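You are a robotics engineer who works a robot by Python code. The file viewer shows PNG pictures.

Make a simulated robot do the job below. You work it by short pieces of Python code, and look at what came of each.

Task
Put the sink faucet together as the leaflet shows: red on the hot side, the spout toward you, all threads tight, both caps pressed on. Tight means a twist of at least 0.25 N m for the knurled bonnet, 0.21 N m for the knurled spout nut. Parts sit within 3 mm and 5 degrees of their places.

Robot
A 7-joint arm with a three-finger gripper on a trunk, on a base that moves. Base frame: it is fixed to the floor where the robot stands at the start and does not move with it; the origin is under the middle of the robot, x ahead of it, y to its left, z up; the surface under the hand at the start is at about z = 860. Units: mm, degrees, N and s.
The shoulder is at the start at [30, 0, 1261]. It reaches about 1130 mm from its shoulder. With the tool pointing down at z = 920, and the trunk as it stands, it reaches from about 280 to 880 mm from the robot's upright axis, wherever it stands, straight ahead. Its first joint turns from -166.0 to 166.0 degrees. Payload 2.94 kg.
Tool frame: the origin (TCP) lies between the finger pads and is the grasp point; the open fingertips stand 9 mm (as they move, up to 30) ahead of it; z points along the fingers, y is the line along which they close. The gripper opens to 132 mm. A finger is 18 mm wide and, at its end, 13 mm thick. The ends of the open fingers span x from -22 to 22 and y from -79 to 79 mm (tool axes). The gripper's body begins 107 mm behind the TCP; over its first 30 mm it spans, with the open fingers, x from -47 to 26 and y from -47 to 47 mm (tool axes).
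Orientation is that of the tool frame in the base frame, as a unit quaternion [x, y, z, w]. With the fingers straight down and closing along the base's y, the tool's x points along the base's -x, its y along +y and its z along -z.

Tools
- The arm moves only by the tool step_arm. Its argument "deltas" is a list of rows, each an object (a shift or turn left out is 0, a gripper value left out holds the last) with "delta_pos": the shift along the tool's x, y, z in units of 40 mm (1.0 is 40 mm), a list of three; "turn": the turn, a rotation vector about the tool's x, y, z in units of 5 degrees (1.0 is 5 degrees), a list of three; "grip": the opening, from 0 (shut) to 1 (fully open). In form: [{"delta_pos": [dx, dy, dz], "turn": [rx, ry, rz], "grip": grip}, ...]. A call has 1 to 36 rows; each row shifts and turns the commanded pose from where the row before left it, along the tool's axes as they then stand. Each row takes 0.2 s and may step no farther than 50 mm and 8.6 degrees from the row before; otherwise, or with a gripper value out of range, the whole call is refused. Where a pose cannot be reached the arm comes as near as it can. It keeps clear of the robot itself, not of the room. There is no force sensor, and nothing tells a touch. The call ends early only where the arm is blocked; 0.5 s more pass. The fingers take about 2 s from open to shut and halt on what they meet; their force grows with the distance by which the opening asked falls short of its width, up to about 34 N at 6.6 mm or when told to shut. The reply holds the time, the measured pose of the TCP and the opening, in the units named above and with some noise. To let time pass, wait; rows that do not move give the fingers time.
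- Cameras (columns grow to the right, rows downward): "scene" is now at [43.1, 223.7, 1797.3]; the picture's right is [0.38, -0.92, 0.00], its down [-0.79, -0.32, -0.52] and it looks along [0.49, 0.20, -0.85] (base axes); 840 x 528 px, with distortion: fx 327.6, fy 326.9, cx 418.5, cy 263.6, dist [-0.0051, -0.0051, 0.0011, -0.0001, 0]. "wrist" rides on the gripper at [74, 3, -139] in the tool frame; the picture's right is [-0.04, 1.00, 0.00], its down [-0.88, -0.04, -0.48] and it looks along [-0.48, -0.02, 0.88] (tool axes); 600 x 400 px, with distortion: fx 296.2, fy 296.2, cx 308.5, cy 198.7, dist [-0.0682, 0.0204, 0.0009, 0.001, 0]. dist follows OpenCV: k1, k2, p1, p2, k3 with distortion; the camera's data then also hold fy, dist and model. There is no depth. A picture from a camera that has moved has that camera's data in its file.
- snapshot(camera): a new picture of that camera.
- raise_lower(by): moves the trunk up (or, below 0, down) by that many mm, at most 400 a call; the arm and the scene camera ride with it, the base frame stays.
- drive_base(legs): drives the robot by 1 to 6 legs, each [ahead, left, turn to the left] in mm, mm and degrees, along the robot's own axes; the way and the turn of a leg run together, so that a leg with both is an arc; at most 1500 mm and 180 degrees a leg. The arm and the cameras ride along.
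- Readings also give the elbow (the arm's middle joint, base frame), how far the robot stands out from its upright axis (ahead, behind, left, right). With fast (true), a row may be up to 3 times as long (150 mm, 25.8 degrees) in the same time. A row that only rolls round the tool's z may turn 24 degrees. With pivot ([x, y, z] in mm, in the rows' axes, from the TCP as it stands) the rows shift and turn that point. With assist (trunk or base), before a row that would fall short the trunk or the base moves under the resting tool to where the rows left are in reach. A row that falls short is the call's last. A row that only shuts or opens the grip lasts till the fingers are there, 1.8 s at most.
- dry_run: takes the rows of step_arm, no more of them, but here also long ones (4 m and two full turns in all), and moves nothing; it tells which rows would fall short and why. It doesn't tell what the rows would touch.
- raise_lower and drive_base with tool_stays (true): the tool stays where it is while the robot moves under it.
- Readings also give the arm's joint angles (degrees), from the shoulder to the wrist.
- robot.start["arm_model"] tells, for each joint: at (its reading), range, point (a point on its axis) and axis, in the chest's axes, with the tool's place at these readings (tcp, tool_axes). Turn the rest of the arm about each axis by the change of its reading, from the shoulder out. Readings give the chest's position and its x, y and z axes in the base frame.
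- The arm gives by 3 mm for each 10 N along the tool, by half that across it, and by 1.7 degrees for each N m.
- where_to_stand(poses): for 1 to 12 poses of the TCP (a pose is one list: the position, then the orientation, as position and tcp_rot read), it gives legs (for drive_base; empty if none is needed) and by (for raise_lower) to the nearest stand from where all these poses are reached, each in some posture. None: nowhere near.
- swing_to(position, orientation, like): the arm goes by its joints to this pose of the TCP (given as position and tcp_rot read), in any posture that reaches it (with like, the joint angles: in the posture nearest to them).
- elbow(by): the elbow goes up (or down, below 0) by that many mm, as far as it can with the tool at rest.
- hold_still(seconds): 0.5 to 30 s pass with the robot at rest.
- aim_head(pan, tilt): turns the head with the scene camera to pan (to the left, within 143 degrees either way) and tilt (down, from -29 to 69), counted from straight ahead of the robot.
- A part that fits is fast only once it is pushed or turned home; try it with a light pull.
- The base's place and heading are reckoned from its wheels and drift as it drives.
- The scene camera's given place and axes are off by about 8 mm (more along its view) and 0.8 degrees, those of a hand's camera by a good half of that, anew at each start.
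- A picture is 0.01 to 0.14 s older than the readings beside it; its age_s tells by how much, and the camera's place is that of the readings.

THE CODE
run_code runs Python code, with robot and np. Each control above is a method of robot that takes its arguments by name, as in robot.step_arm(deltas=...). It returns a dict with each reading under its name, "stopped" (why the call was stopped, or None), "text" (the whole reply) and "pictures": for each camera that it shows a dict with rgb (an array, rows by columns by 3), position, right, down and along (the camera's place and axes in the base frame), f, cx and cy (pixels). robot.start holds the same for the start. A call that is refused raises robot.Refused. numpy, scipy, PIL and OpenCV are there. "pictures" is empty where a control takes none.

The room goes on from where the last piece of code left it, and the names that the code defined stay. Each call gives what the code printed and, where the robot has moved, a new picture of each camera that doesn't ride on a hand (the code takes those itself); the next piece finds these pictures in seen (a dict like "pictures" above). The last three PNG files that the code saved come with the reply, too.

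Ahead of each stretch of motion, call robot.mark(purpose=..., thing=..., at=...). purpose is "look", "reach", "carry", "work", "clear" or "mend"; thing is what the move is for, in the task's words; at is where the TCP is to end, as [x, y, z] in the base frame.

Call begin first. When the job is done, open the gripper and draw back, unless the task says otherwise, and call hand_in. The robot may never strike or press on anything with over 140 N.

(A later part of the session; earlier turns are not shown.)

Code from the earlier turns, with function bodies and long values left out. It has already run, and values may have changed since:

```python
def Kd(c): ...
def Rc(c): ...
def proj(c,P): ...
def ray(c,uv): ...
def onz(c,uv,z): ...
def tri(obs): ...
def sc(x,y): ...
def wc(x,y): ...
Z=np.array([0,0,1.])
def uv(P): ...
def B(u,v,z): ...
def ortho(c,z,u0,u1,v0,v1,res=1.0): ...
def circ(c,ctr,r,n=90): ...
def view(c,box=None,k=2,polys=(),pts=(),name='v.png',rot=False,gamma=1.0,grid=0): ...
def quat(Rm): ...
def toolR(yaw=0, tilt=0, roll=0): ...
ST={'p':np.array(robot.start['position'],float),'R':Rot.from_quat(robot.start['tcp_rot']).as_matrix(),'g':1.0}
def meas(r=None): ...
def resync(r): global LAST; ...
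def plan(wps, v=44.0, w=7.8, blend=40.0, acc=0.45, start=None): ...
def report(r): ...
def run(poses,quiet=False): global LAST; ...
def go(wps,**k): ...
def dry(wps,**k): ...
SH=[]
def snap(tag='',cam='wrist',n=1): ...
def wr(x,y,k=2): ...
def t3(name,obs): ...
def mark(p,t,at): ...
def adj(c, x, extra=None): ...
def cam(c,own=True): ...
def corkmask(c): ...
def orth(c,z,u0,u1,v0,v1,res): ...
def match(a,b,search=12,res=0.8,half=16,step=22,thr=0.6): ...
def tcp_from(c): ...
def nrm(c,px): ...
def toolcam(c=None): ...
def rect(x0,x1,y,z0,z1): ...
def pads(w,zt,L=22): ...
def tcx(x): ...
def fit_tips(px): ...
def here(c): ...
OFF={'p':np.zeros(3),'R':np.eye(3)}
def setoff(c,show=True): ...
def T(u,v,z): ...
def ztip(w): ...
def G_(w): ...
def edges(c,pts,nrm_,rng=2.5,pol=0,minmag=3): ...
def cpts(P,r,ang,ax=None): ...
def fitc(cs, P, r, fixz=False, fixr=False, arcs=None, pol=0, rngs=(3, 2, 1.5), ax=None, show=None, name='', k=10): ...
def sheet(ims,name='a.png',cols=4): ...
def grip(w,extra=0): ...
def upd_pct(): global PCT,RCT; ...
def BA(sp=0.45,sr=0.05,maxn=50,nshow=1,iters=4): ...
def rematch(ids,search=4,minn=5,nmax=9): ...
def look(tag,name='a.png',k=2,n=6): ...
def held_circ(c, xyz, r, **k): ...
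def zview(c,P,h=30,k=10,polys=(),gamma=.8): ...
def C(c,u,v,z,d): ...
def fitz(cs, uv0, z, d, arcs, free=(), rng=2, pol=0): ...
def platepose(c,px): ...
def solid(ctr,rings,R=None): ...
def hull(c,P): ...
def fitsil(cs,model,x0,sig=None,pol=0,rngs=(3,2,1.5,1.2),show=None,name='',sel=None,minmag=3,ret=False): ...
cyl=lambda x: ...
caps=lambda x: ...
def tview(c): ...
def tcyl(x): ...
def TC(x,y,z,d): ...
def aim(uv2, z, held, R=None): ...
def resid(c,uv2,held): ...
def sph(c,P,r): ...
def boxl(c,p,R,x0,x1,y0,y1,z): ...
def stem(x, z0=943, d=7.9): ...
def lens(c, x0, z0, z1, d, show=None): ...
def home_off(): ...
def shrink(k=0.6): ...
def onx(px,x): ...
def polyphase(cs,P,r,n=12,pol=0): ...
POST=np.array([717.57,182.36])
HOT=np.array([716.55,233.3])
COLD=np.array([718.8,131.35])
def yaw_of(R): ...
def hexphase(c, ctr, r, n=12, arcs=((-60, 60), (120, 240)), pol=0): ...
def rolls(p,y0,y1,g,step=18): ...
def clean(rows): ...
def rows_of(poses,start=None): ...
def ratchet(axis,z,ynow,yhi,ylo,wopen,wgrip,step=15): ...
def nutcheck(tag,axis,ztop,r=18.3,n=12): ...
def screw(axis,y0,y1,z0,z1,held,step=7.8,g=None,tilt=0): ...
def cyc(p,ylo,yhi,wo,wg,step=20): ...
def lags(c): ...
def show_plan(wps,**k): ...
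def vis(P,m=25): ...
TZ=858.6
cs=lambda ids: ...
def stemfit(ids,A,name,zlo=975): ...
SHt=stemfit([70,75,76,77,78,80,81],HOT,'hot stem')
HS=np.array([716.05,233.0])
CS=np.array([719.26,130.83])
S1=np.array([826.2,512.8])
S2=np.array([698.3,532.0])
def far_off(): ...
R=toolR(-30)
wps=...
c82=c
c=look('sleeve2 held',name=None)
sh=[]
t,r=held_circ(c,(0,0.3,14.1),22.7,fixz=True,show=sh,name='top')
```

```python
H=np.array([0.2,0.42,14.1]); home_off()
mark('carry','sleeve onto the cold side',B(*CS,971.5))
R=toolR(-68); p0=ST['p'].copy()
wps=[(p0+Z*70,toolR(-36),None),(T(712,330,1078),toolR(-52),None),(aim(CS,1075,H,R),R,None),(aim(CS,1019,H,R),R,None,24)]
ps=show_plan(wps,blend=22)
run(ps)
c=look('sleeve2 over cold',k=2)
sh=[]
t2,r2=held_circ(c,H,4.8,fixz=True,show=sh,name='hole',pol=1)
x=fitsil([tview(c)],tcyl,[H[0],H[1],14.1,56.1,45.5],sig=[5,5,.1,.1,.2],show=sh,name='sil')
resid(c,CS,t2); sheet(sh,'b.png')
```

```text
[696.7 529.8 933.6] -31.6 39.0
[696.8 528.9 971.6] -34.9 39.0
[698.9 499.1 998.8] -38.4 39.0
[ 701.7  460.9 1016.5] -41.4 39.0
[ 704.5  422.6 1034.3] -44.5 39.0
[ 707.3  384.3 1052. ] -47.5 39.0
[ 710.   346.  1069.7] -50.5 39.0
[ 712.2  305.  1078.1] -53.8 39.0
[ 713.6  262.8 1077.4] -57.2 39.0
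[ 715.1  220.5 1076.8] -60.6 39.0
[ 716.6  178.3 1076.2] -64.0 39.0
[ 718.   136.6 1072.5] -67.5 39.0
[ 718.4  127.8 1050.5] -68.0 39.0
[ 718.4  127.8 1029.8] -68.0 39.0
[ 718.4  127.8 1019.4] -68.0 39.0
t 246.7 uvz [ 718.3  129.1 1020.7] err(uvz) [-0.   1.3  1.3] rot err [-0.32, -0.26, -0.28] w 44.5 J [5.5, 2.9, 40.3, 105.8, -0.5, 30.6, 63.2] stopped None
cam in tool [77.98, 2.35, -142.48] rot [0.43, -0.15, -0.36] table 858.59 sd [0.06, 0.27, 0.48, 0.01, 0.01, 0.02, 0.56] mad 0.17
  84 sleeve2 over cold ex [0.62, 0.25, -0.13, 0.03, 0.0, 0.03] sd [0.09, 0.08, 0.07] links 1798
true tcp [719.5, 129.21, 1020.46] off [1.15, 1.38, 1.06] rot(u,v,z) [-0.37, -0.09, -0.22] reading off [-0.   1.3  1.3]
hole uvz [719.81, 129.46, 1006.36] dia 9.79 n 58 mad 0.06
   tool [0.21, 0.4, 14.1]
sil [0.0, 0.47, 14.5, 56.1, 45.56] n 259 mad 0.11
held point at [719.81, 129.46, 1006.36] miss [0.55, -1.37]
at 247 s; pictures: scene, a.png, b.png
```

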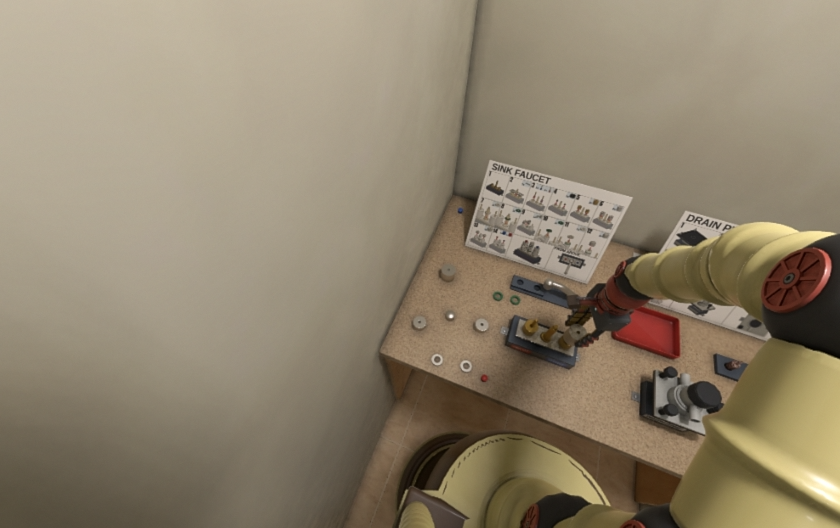

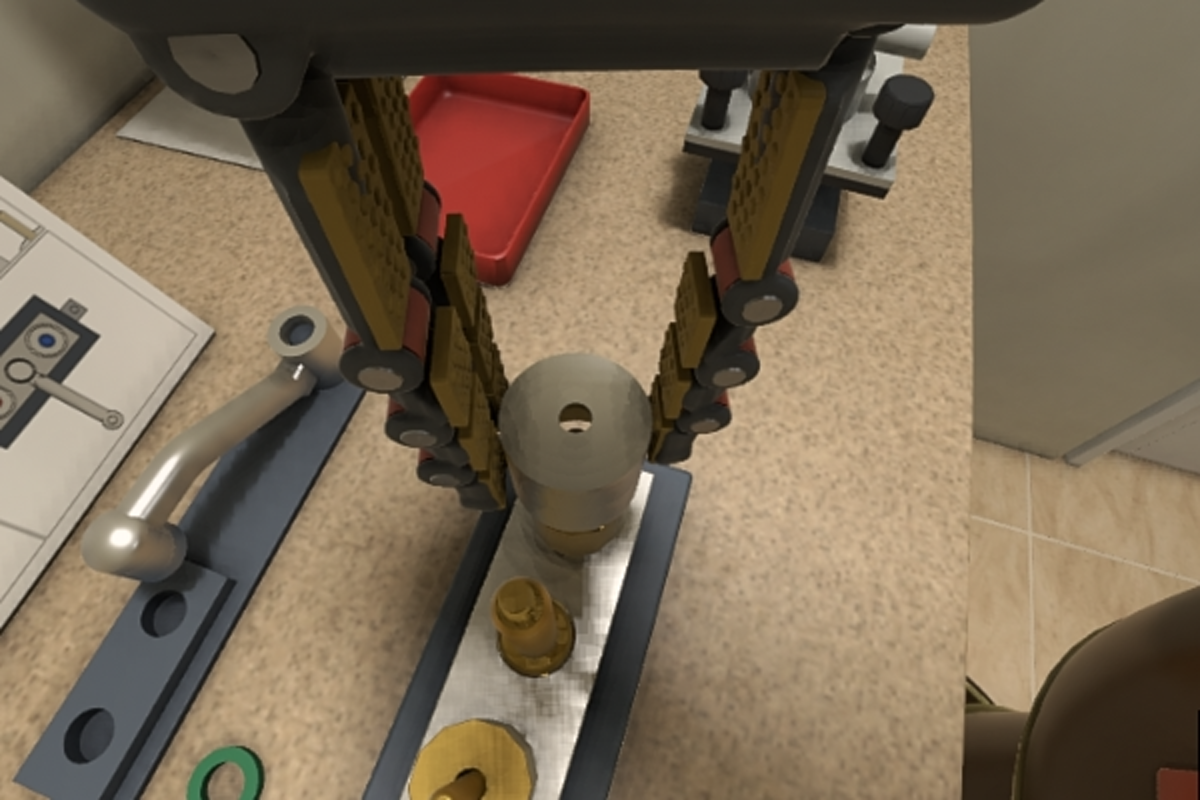

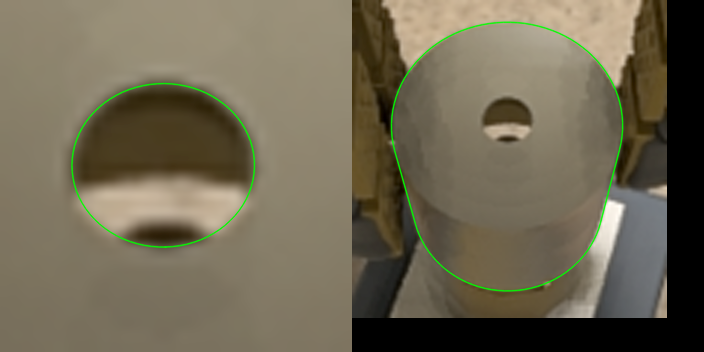

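```python
shrink(0.8); A=np.array([719.1,131.0])
go([(aim(A,1016.5,H),None,None,5),(aim(A,1002,H),None,None,8)],blend=1)
c=look('sleeve2 entering',name=None)
sh=[]
t2,r2=held_circ(c,H,22.75,fixz=False,fixr=True,show=sh,name='top')
resid(c,A,H); view(c,(200,60,430,260),4,name='a.png',rot=True,gamma=.7);
```

```text
t 247.8 uvz [ 718.9  131.1 1003.2] err(uvz) [1.2 2.  2. ] rot err [-0.07, -0.22, -0.17] w 44.5 J [5.3, 4.4, 41.5, 105.2, -0.5, 28.6, 63.4] stopped None
cam in tool [77.98, 2.36, -142.47] rot [0.43, -0.15, -0.36] table 858.58 sd [0.06, 0.27, 0.48, 0.01, 0.01, 0.02, 0.56] mad 0.17
  85 sleeve2 entering ex [-0.88, 0.11, -0.36, -0.07, -0.04, -0.03] sd [0.08, 0.08, 0.07] links 1943
true tcp [719.18, 131.08, 1002.84] off [1.46, 1.97, 1.61] rot(u,v,z) [-0.33, -0.15, -0.19] reading off [1.2 2.  2. ]
top uvz [719.56, 131.39, 988.78] dia 45.5 n 65 mad 0.15
   tool [0.23, 0.46, 14.06]
held point at [719.53, 131.34, 988.74] miss [0.43, 0.34]
at 248 s; pictures: scene, a.png
```

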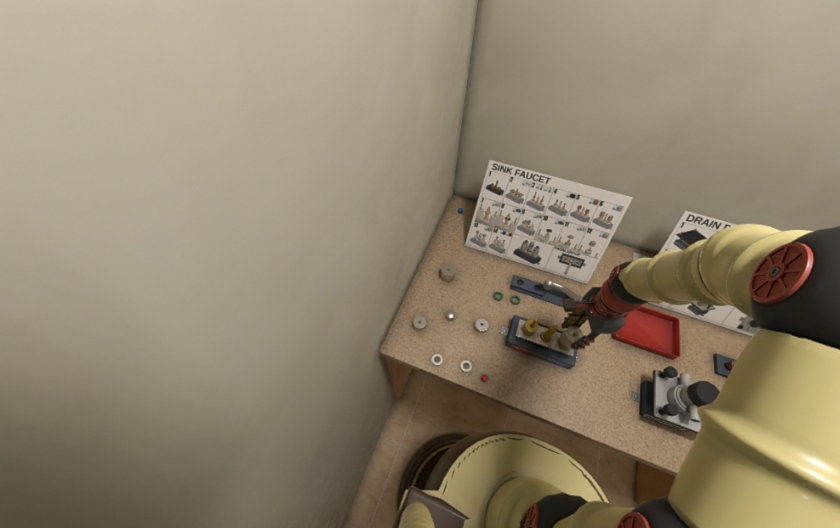

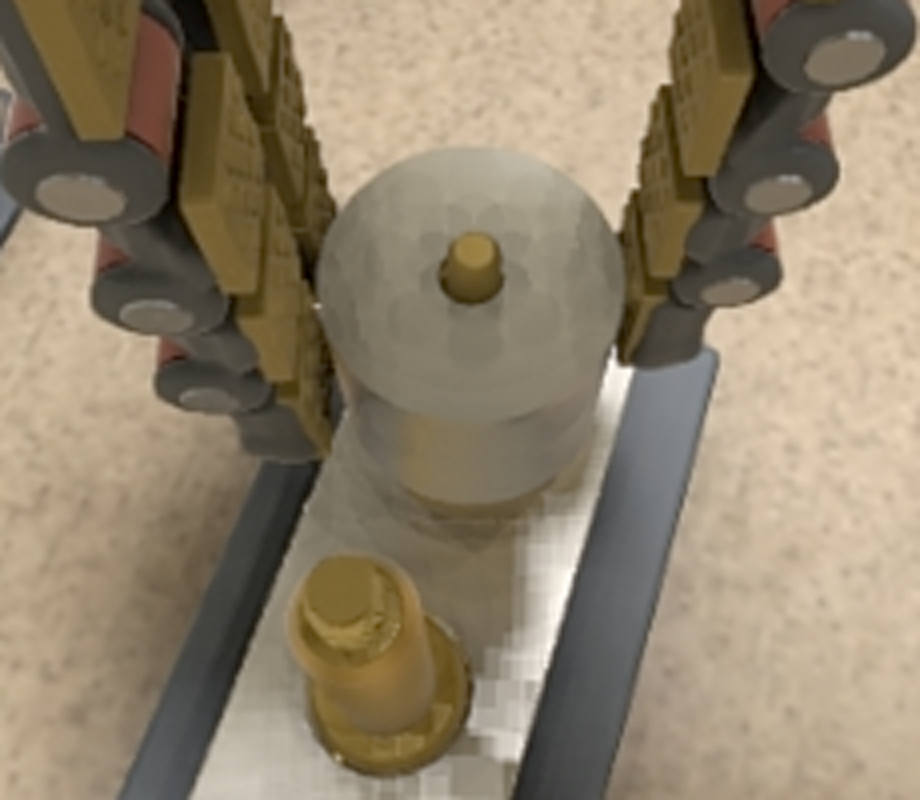

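```python
shrink(0.8); A=np.array([719.0,131.1])
go([(aim(A,970.3,H),None,None,13)])
c=look('sleeve2 down',name=None)
sh=[]
t2,r2=held_circ(c,H,22.75,fixz=False,fixr=True,show=sh,name='top')
resid(c,A,H); view(c,(200,60,430,260),4,name='a.png',rot=True,gamma=.7);
```

```text
t 248.9 uvz [718.5 129.7 972.6] err(uvz) [1.1 1.  3.5] rot err [-0.07, -0.22, -0.17] w 44.5 J [5.5, 7.2, 43.3, 104.0, -0.4, 25.2, 63.2] stopped None
cam in tool [77.99, 2.36, -142.47] rot [0.43, -0.15, -0.36] table 858.58 sd [0.06, 0.27, 0.48, 0.01, 0.01, 0.02, 0.56] mad 0.17
  86 sleeve2 down ex [-0.06, 0.14, 0.69, -0.06, 0.01, 0.04] sd [0.07, 0.07, 0.06] links 2218
true tcp [718.43, 130.21, 972.68] off [1.07, 1.49, 3.59] rot(u,v,z) [-0.26, -0.09, -0.16] reading off [1.1 1.  3.5]
top uvz [718.88, 130.29, 958.32] dia 45.5 n 64 mad 0.11
   tool [-0.02, 0.46, 14.36]
held point at [718.77, 130.48, 958.58] miss [-0.23, -0.62]
at 249 s; pictures: scene, a.png
```

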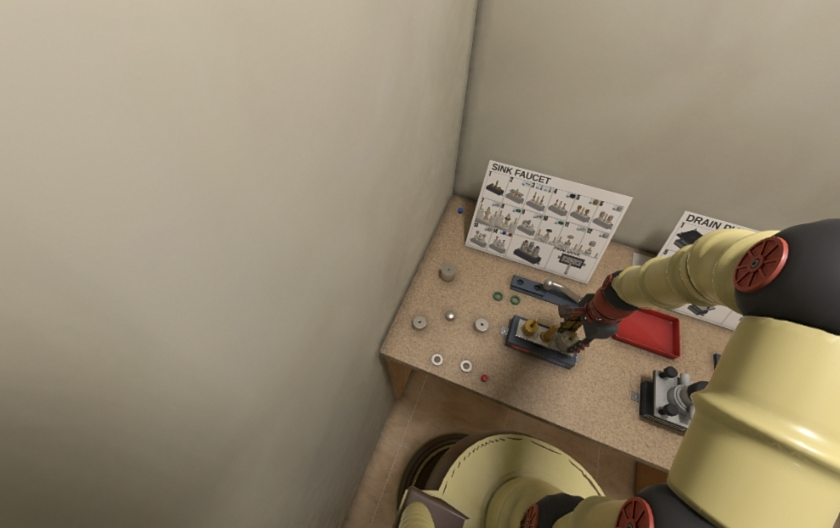

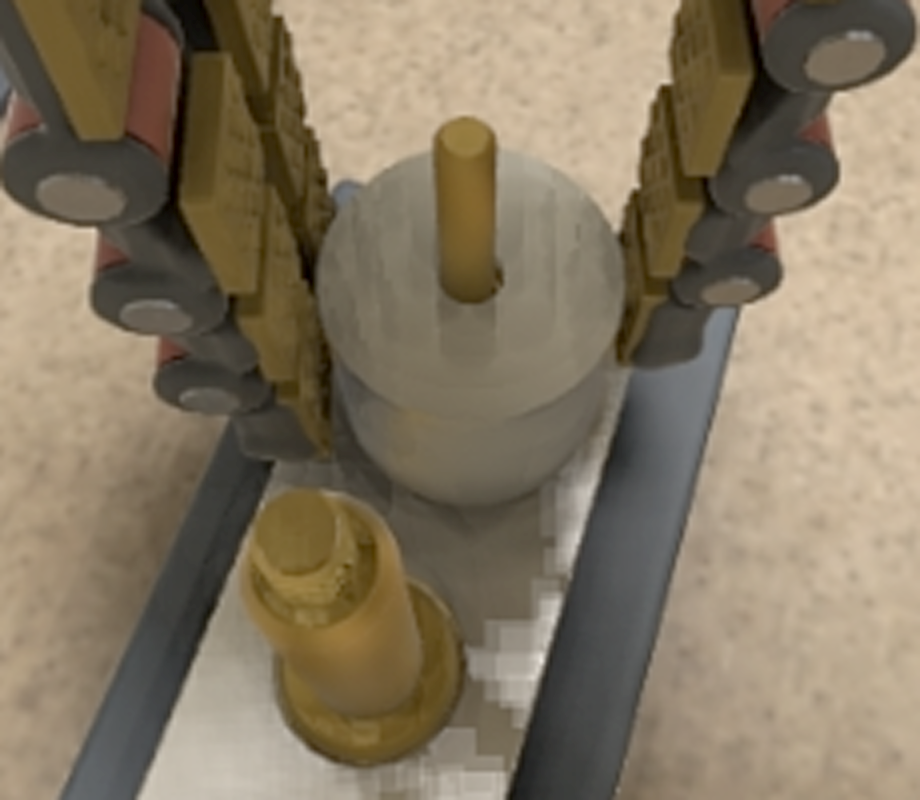

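```python
mark('clear','cold sleeve',B(*CS,1045))
grip(56)
c=look('sleeve2 released',name=None)
fitc([cam(c)],B(718.9,130.5,958),22.75,fixr=True,name='cold sleeve top')
far_off(); R=toolR(-52)
mark('reach','second sleeve',B(*S1,914.6))
wps=[(ST['p']+Z*85,toolR(-66),None),(T(760,290,1045),toolR(-60),G_(58)),(T(*S1,970),R,G_(60)),(aim(S1,914.6,(0,0.4,14),R),R,G_(58),22)]
ps=plan(wps,blend=22)
print([np.round(uv(q[0])).tolist() for q in ps])
run(ps)
c=look('at sleeve1',k=2); cS1=c
resid(c,S1,(0,0.4,14));
```

```text
t 250.0 uvz [718.8 131.5 970.9] err(uvz) [1.5 2.8 1.8] rot err [-0.07, -0.22, -0.17] w 55.4 J [5.4, 7.4, 43.4, 103.9, -0.6, 25.0, 63.4] stopped None
cam in tool [77.99, 2.36, -142.46] rot [0.43, -0.15, -0.36] table 858.57 sd [0.06, 0.27, 0.48, 0.01, 0.01, 0.02, 0.56] mad 0.17
  87 sleeve2 released ex [-0.66, 0.14, 0.1, -0.07, -0.01, -0.06] sd [0.07, 0.07, 0.06] links 1932
true tcp [718.18, 130.53, 970.68] off [0.82, 1.81, 1.59] rot(u,v,z) [-0.33, -0.09, -0.19] reading off [1.5 2.8 1.8]
cold sleeve top uvz [718.89, 130.39, 958.58] dia 45.5 n 63 mad 0.1
[[717.0, 129.0, 988.0], [717.0, 129.0, 1027.0], [723.0, 152.0, 1053.0], [734.0, 194.0, 1050.0], [745.0, 235.0, 1048.0], [756.0, 277.0, 1045.0], [767.0, 317.0, 1035.0], [779.0, 356.0, 1022.0], [790.0, 395.0, 1009.0], [802.0, 434.0, 996.0], [813.0, 473.0, 983.0], [823.0, 507.0, 964.0], [824.0, 511.0, 944.0], [824.0, 510.0, 924.0], [824.0, 510.0, 915.0]]
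t 253.5 uvz [823.9 512.3 913.9] err(uvz) [-0.4  1.9 -0.7] rot err [-0.23, 0.04, 0.02] w 57.7 J [-31.6, 36.1, 33.2, 72.9, 0.1, 37.8, 83.7] stopped None
cam in tool [77.99, 2.35, -142.48] rot [0.43, -0.14, -0.36] table 858.58 sd [0.06, 0.27, 0.48, 0.01, 0.01, 0.02, 0.56] mad 0.17
  88 at sleeve1 ex [0.57, -0.39, 0.26, 0.0, 0.06, -0.06] sd [0.12, 0.12, 0.07] links 673
true tcp [824.09, 512.78, 913.91] off [-0.2, 2.38, -0.69] rot(u,v,z) [-0.08, 0.24, -0.08] reading off [-0.4  1.9 -0.7]
held point at [824.35, 513.0, 899.91] miss [-1.85, 0.2]
at 254 s; pictures: scene, a.png
```

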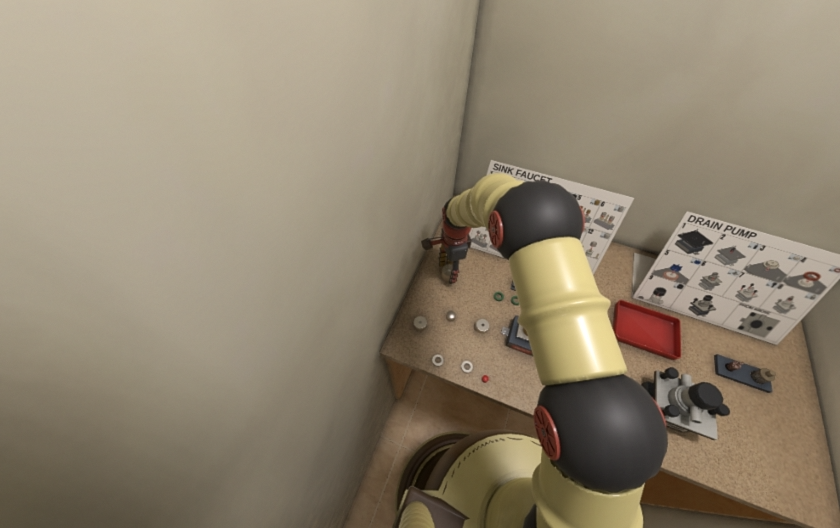

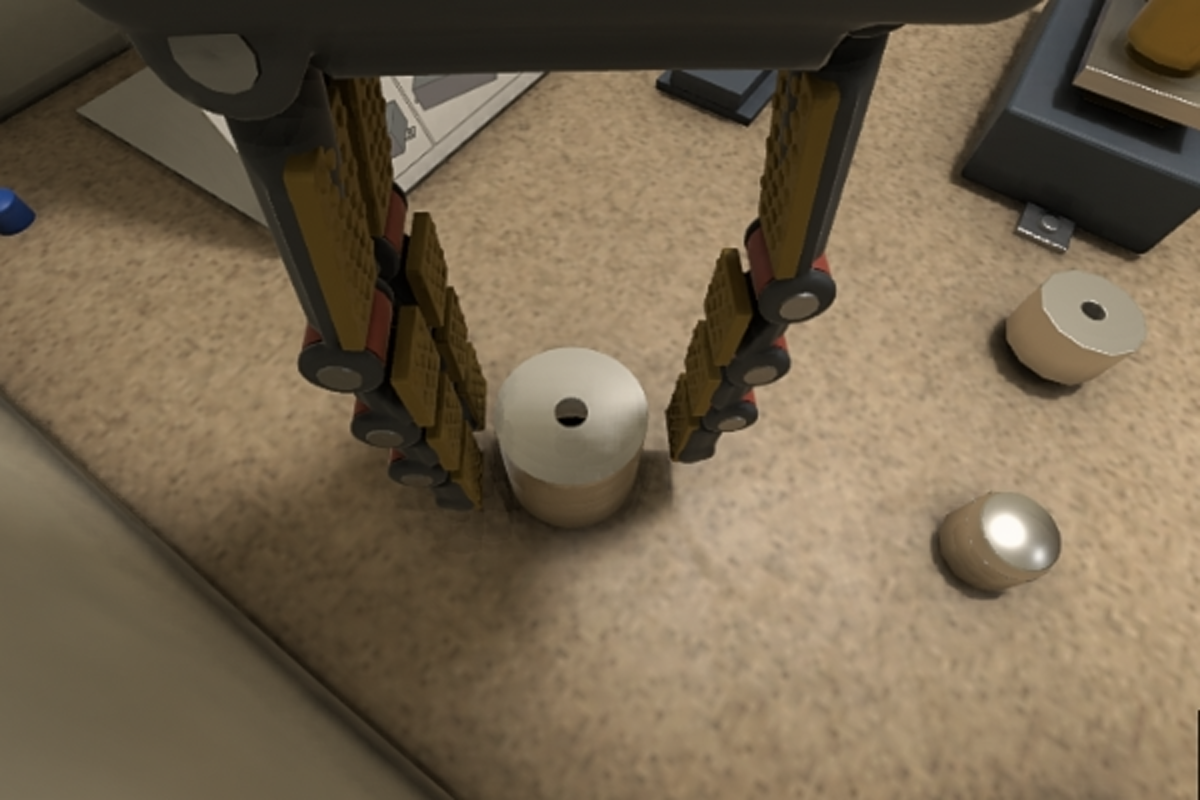

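```python
run([(aim(S1,914.4,(0,0.4,14)),ST['R'],G_(53)),(aim(S1,914.4,(0,0.4,14)),ST['R'],G_(39))])
c=look('sleeve1 held',name=None)
sh=[]
zt=here(c)[0][2]-900.7
t,r=held_circ(c,(0,0.3,zt),22.75,fixz=True,show=sh,name='top')
t2,r2=held_circ(c,(t[0],t[1],zt),4.8,fixz=True,show=sh,name='hole',pol=1)
x=fitsil([tview(c)],tcyl,[t[0],t[1],zt,zt+42,45.5],sig=[5,5,.1,.1,.2],show=sh,name='sil')
sheet(sh,'a.png',3)
```

```text
t 254.7 uvz [826.5 513.1 914.2] err(uvz) [ 0.4  2.9 -0.9] rot err [-0.23, 0.04, 0.02] w 44.2 J [-31.5, 36.2, 33.0, 72.6, 0.0, 37.9, 83.7] stopped None
cam in tool [77.98, 2.34, -142.49] rot [0.43, -0.14, -0.37] table 858.59 sd [0.06, 0.27, 0.48, 0.01, 0.01, 0.01, 0.56] mad 0.17
  89 sleeve1 held ex [0.86, 0.15, -0.03, -0.03, 0.01, -0.04] sd [0.12, 0.11, 0.07] links 928
true tcp [826.8, 512.37, 914.19] off [0.65, 2.18, -0.91] rot(u,v,z) [-0.13, 0.16, -0.09] reading off [ 0.4  2.9 -0.9]
top uvz [827.15, 512.76, 900.7] dia 45.64 n 70 mad 0.14
   tool [0.09, 0.57, 13.49]
hole uvz [827.28, 512.67, 900.7] dia 9.76 n 74 mad 0.09
   tool [-0.06, 0.61, 13.49]
sil [0.04, 0.55, 13.49, 55.48, 45.6] n 247 mad 0.09
at 255 s; pictures: scene, a.png
```

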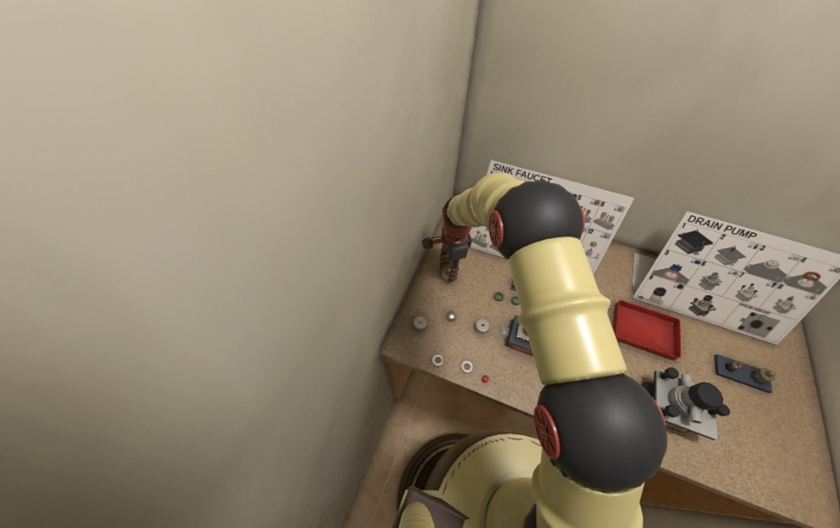

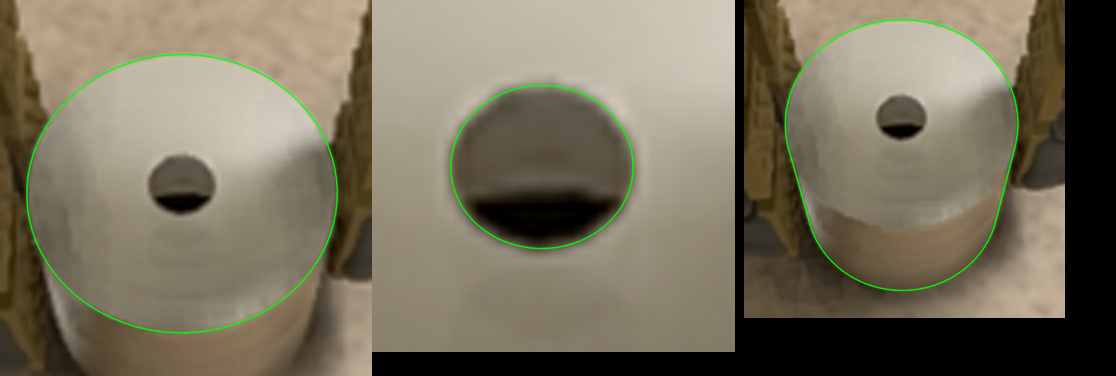

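```python
H=np.array([0.0,0.58,13.5]); home_off(); OFF['p']=B(0.9,2.0,0.5)-B(0,0,0)
mark('carry','sleeve onto the hot side',B(*HS,972))
R=toolR(-66); p0=ST['p'].copy(); A=np.array([716.2,233.1])
wps=[(p0+Z*55,toolR(-54),None),(T(745,305,1076),toolR(-63),None),(aim(A,1074,H,R),R,None),(aim(A,1018,H,R),R,None,24)]
ps=plan(wps,blend=20); print([np.round(uv(q[0])).tolist() for q in ps])
run(ps)
c=look('sleeve1 over hot',k=2)
t2,r2=held_circ(c,H,4.8,fixz=True,name='hole',pol=1)
resid(c,A,H);
```

```text
[[826.0, 510.0, 935.0], [823.0, 503.0, 972.0], [809.0, 467.0, 992.0], [794.0, 430.0, 1011.0], [780.0, 393.0, 1029.0], [765.0, 357.0, 1048.0], [751.0, 320.0, 1067.0], [735.0, 281.0, 1075.0], [719.0, 241.0, 1072.0], [715.0, 231.0, 1050.0], [715.0, 231.0, 1028.0], [715.0, 231.0, 1018.0]]
t 258.1 uvz [ 715.6  233.4 1016.8] err(uvz) [ 0.8  2.5 -0.7] rot err [-0.11, 0.03, -0.03] w 44.2 J [-7.7, 3.1, 40.7, 105.6, -0.2, 30.4, 74.1] stopped None
cam in tool [77.97, 2.34, -142.5] rot [0.43, -0.14, -0.37] table 858.6 sd [0.06, 0.27, 0.48, 0.01, 0.01, 0.01, 0.56] mad 0.17
  90 sleeve1 over hot ex [0.69, -0.28, -0.04, -0.02, -0.08, -0.03] sd [0.09, 0.08, 0.06] links 1864
true tcp [715.8, 232.73, 1016.77] off [1.02, 1.83, -0.73] rot(u,v,z) [-0.18, 0.04, -0.15] reading off [ 0.8  2.5 -0.7]
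hole uvz [716.35, 232.91, 1003.27] dia 9.77 n 71 mad 0.08
   tool [-0.03, 0.6, 13.5]
held point at [716.32, 232.93, 1003.27] miss [0.12, -0.17]
at 258 s; pictures: scene, a.png
```

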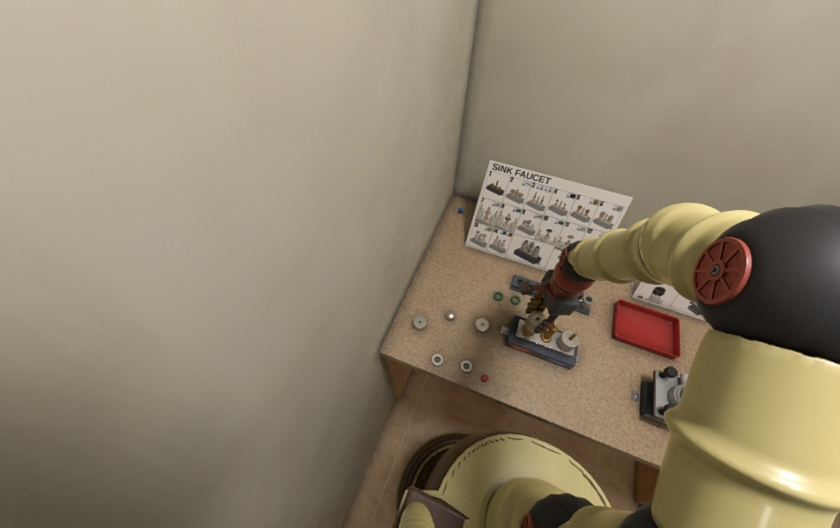

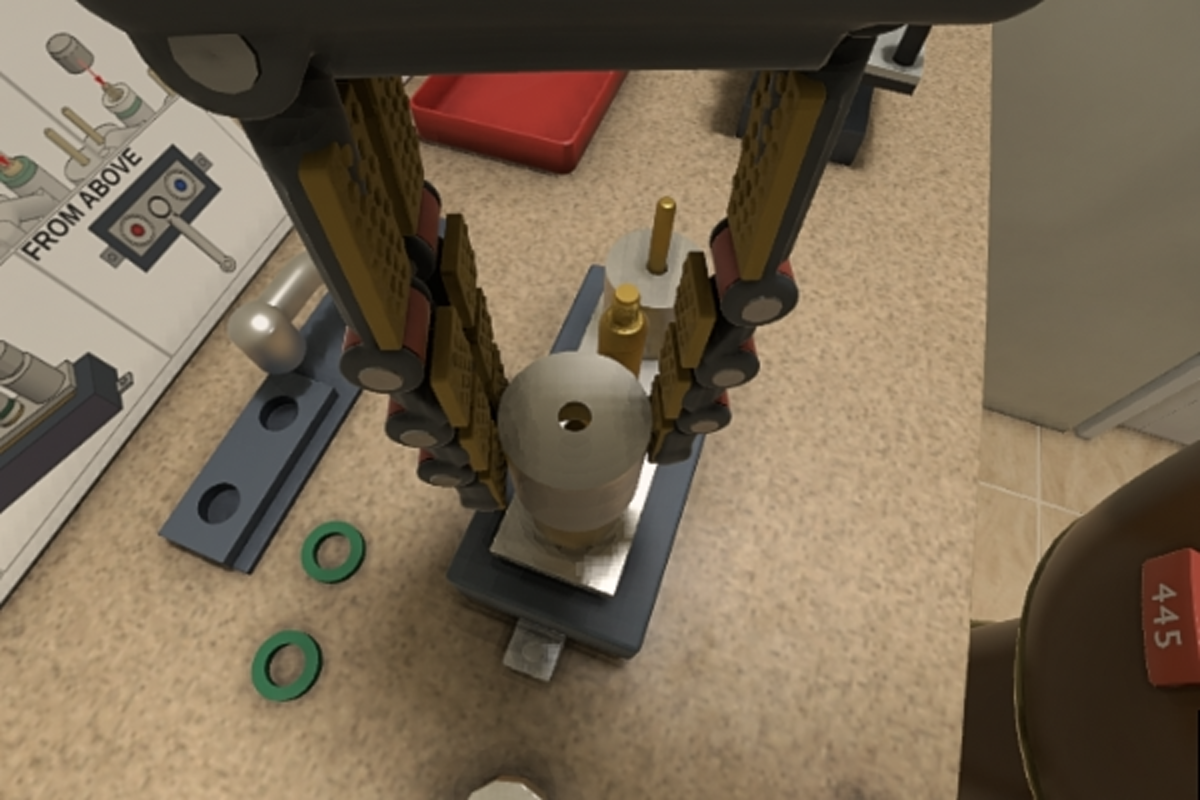

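```python
go([(aim(A,1001,H),None,None,8),(aim(A,971.0,H),None,None,13)],blend=1)
c=look('sleeve1 down',name=None)
t2,r2=held_circ(c,H,22.75,fixz=False,fixr=True,name='top')
resid(c,A,H); view(c,(200,60,430,260),4,name='a.png',rot=True,gamma=.7);
```

```text
t 259.7 uvz [716.7 233.4 972.3] err(uvz) [2.  2.4 0.6] rot err [-0.11, 0.03, -0.03] w 44.2 J [-7.9, 6.7, 43.2, 104.1, -0.3, 25.9, 74.3] stopped None
cam in tool [77.98, 2.34, -142.49] rot [0.43, -0.14, -0.37] table 858.6 sd [0.06, 0.27, 0.48, 0.01, 0.01, 0.01, 0.56] mad 0.17
  91 sleeve1 down ex [-0.59, 0.28, 0.2, -0.06, -0.08, -0.01] sd [0.08, 0.07, 0.06] links 1773
true tcp [715.85, 233.89, 972.16] off [1.19, 2.81, 0.43] rot(u,v,z) [-0.18, 0.06, -0.17] reading off [2.  2.4 0.6]
top uvz [716.3, 234.25, 959.09] dia 45.5 n 71 mad 0.13
   tool [0.18, 0.58, 13.07]
held point at [716.37, 234.08, 958.66] miss [0.17, 0.98]
at 260 s; pictures: scene, a.png
```

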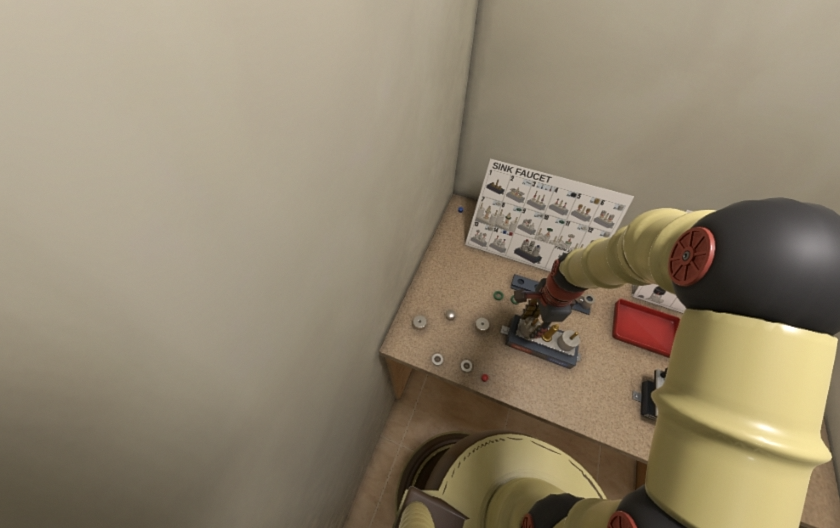

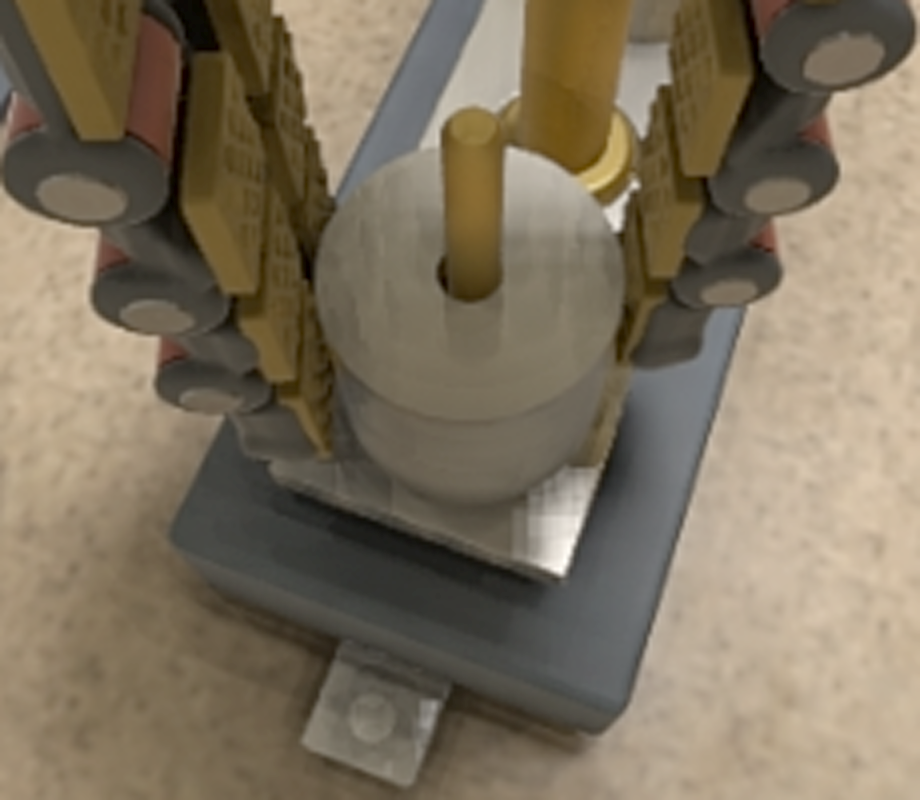

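```python
mark('clear','hot sleeve',B(*HS,1045))
grip(56)
c=look('sleeve1 released',name=None)
fitc([cam(c)],B(716.3,234,958.7),22.75,fixr=True,name='hot sleeve top')
for n,P in dict(w1=B(556,445,866),w2=B(571,362,866),o1=B(820,338,863),o2=B(826,283,863)).items(): print(n,[v for v in vis(P) if v[1]<370])
sh=[]
for i,P in ((82,B(556,445,866)),(42,B(556,445,866)),(42,B(571,362,866)),(90,B(820,338,863)),(90,B(826,283,863)),(42,B(820,338,863))):
    sh.append(zview(cam(SH[i]),P,40,5))
sheet(sh,'a.png',3)
```

```text
t 260.4 uvz [716.9 233.2 970.9] err(uvz) [ 2.2  2.1 -0.8] rot err [-0.36, -0.01, -0.03] w 55.6 J [-7.8, 6.8, 43.2, 104.0, -0.4, 25.9, 74.4] stopped None
cam in tool [77.99, 2.33, -142.5] rot [0.43, -0.14, -0.37] table 858.6 sd [0.06, 0.27, 0.48, 0.01, 0.01, 0.01, 0.56] mad 0.17
  92 sleeve1 released ex [-0.18, 0.04, 0.15, 0.03, -0.02, -0.1] sd [0.08, 0.07, 0.06] links 1813
true tcp [716.23, 233.56, 971.52] off [1.58, 2.48, -0.21] rot(u,v,z) [-0.23, 0.1, -0.16] reading off [ 2.2  2.1 -0.8]
hot sleeve top uvz [716.45, 234.15, 958.65] dia 45.5 n 69 mad 0.13
w1 [(82, 242, 66, 57), (83, 242, 65, 57)]
w2 [(42, 325, 530, 126), (44, 330, 103, 158), (45, 330, 102, 159), (46, 330, 102, 160), (47, 330, 102, 160), (48, 330, 102, 161), (49, 329, 102, 161), (50, 329, 102, 160), (51, 330, 102, 161), (52, 330, 103, 161), (53, 329, 102, 160), (54, 330, 103, 160), (80, 311, 83, 81), (81, 310, 83, 80)]
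o1 [(14, 276, 235, 66), (15, 203, 209, 78), (16, 295, 454, 29), (17, 287, 458, 31), (18, 272, 469, 30), (19, 269, 471, 30), (29, 361, 402, 215), (30, 330, 413, 236), (37, 352, 174, 128), (38, 331, 165, 135), (39, 314, 155, 143), (40, 306, 149, 145), (41, 306, 149, 145), (42, 339, 313, 268), (43, 303, 475, 137), (78, 285, 476, 63), (82, 358, 215, 350), (83, 358, 215, 350), (88, 309, 198, 306), (89, 309, 196, 304), (90, 326, 456, 67), (91, 286, 479, 73), (92, 285, 480, 72)]
o2 [(14, 285, 240, 130), (15, 216, 219, 162), (16, 297, 440, 99), (17, 290, 443, 102), (18, 275, 452, 106), (19, 272, 453, 106), (20, 250, 253, 63), (21, 196, 239, 67), (28, 365, 354, 213), (29, 352, 355, 221), (30, 320, 361, 241), (37, 332, 198, 85), (38, 310, 190, 88), (39, 291, 181, 94), (40, 282, 176, 95), (41, 282, 176, 95), (42, 321, 272, 244), (43, 302, 429, 181), (55, 280, 447, 94), (56, 275, 442, 71), (57, 271, 434, 53), (60, 358, 493, 68), (61, 339, 505, 74), (62, 319, 521, 78), (63, 312, 528, 79), (78, 287, 448, 129), (79, 274, 443, 72), (80, 264, 415, 27), (88, 354, 181, 338), (89, 353, 179, 336), (90, 328, 430, 123), (91, 288, 448, 137), (92, 287, 448, 137)]
at 260 s; pictures: scene, a.png
```

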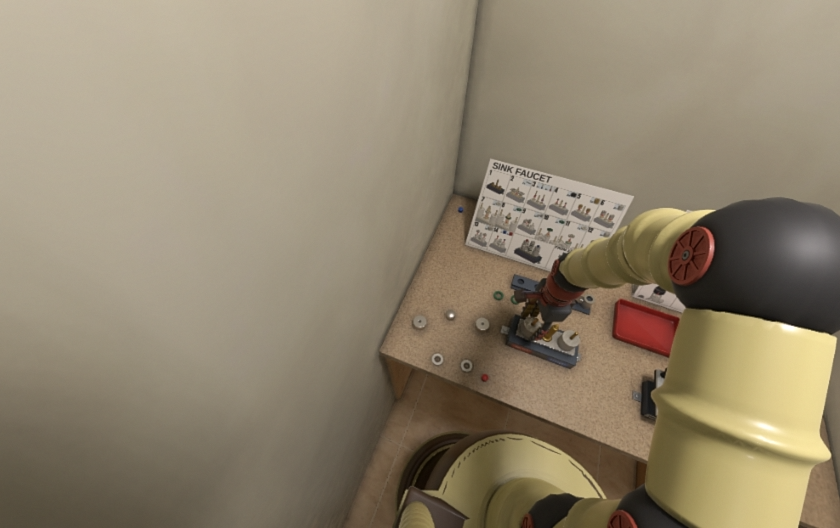

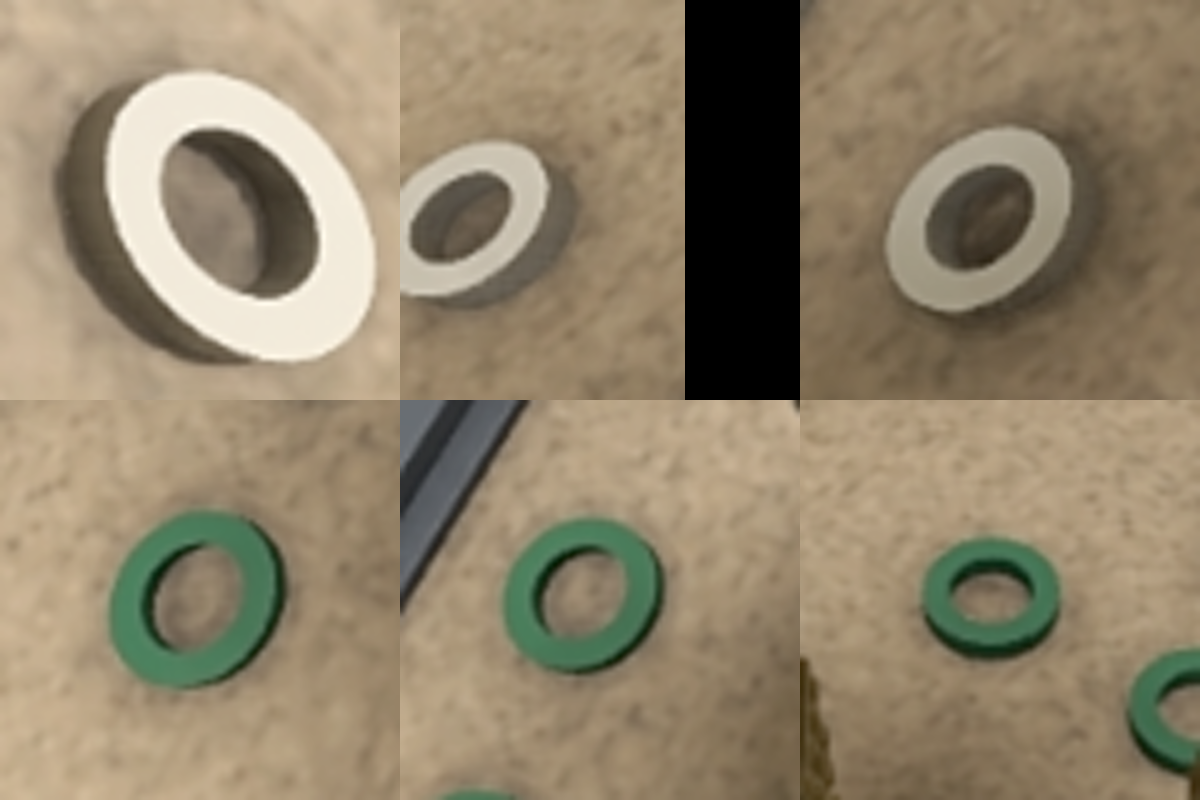

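```python
sh=[]
P,r=fitc(cs([82,42]),B(555,446,867),17,pol=-1,rngs=(6,3,2,1.5),name='w1 outer',show=sh); W1=uv(P)
fitc(cs([82,42]),P,9.5,pol=1,name='w1 inner',show=sh)
P,r=fitc(cs([42,50,81]),B(571,362,867),17,pol=-1,rngs=(6,3,2,1.5),name='w2 outer',show=sh); W2=uv(P)
fitc(cs([42,50,81]),P,9.5,pol=1,name='w2 inner',show=sh)
sheet(sh,'a.png',5); sh=[]
G=np.array([1.,-.6,0])
O1=fitsil(cs([42,90,92,40,16]),cyl,[820,338,TZ,863,30],sig=[50,50,.01,50,50],rngs=(4,3,2,1.5),show=sh,name='o1',pol=G)
O2=fitsil(cs([90,92,40,16,21]),cyl,[826,283,TZ,863,30],sig=[50,50,.01,50,50],rngs=(4,3,2,1.5),show=sh,name='o2',pol=G)
sheet(sh,'b.png',5); sh=[]
for i in (76,84,86,90,42,92): sh.append(zview(cam(SH[i]),B(*POST,960),60,4))
sheet(sh,'c.png',3)
```

```text
w1 outer uvz [552.03, 442.18, 866.54] dia 31.98 n 124 mad 0.06
w1 inner uvz [551.99, 442.2, 866.56] dia 18.88 n 139 mad 0.07
w2 outer uvz [567.6, 360.28, 866.41] dia 31.99 n 218 mad 0.07
w2 inner uvz [567.58, 360.27, 866.43] dia 18.81 n 218 mad 0.06
Traceback (most recent call last):
  File "code113", line 8, in <module>
    O1=fitsil(cs([42,90,92,40,16]),cyl,[820,338,TZ,863,30],sig=[50,50,.01,50,50],rngs=(4,3,2,1.5),show=sh,name='o1',pol=G)
  File "code29", line 16, in fitsil
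    e,ok=edges(c,p,nn,rg,pol,minmag)
         ~~~~~^^^^^^^^^^^^^^^^^^^^^^
  File "code18", line 12, in edges
    if pol==0: m=np.linalg.norm(g,axis=-1)/1.73
       ^^^^^^
ValueError: The truth value of an array with more than one element is ambiguous. Use a.any() or a.all()
at 260 s; pictures: a.png
```

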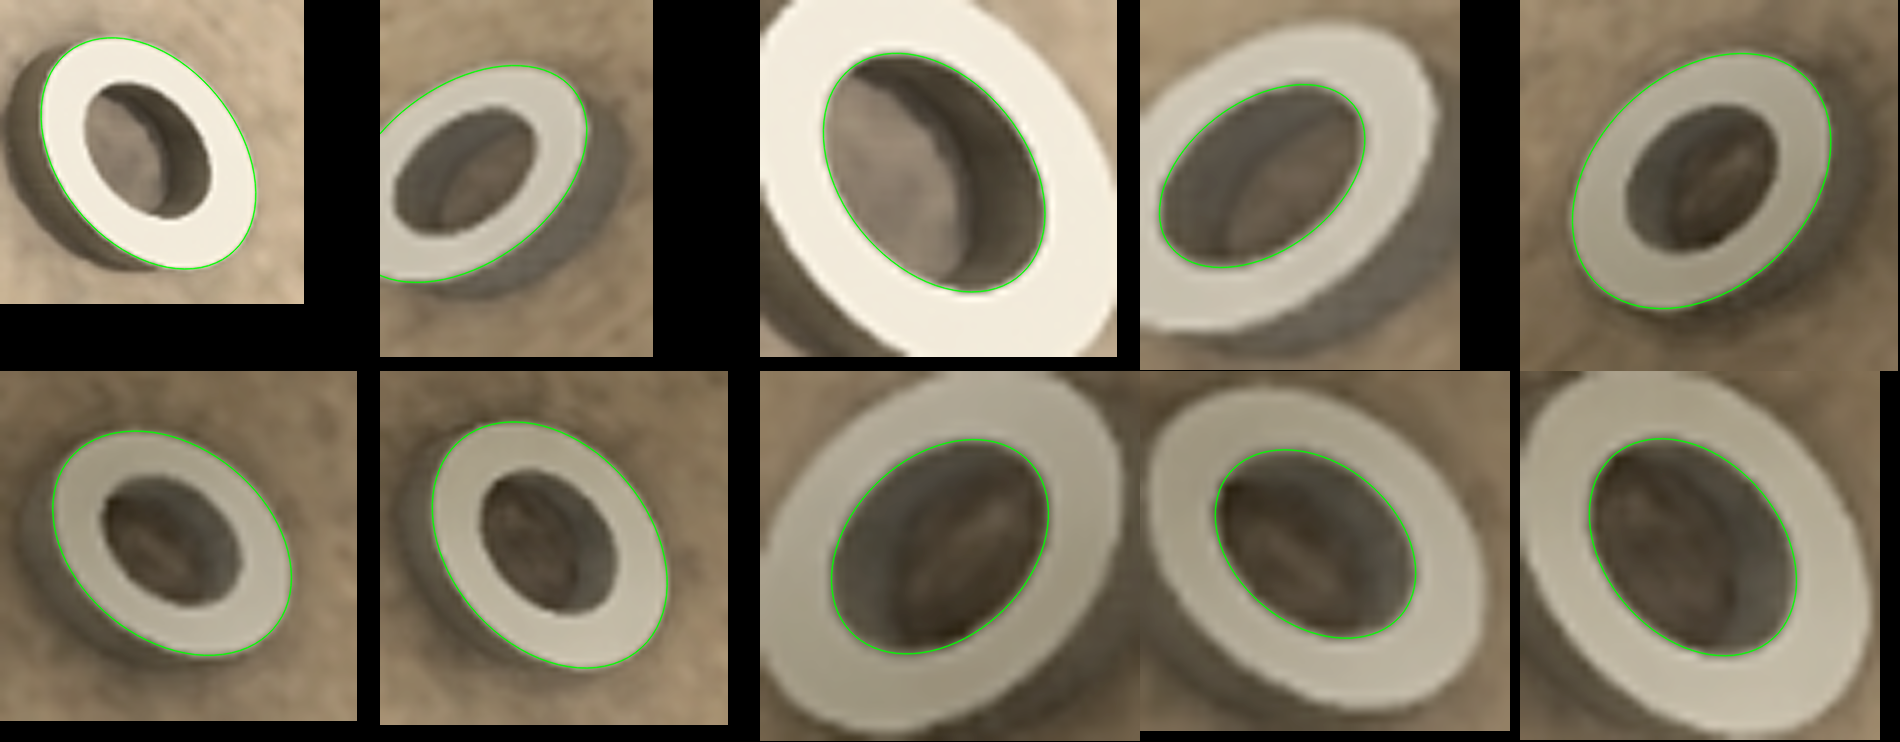

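```python
sh=[]
G=(1.,-.6,0)
O1=fitsil(cs([42,90,92,40,16]),cyl,[820,338,TZ,863,30],sig=[50,50,.01,50,50],rngs=(4,3,2,1.5),show=sh,name='o1',pol=G)
O2=fitsil(cs([90,92,40,16,21]),cyl,[826,283,TZ,863,30],sig=[50,50,.01,50,50],rngs=(4,3,2,1.5),show=sh,name='o2',pol=G)
sheet(sh,'b.png',5); sh=[]
for i in (76,84,86,90,42,92): sh.append(zview(cam(SH[i]),B(*POST,960),60,4))
sheet(sh,'c.png',3)
```

```text
o1 [819.6, 338.5, 858.6, 864.42, 30.78] n 575 mad 0.07
o2 [828.05, 283.92, 858.6, 864.41, 30.84] n 629 mad 0.09
at 260 s; pictures: b.png, c.png
```

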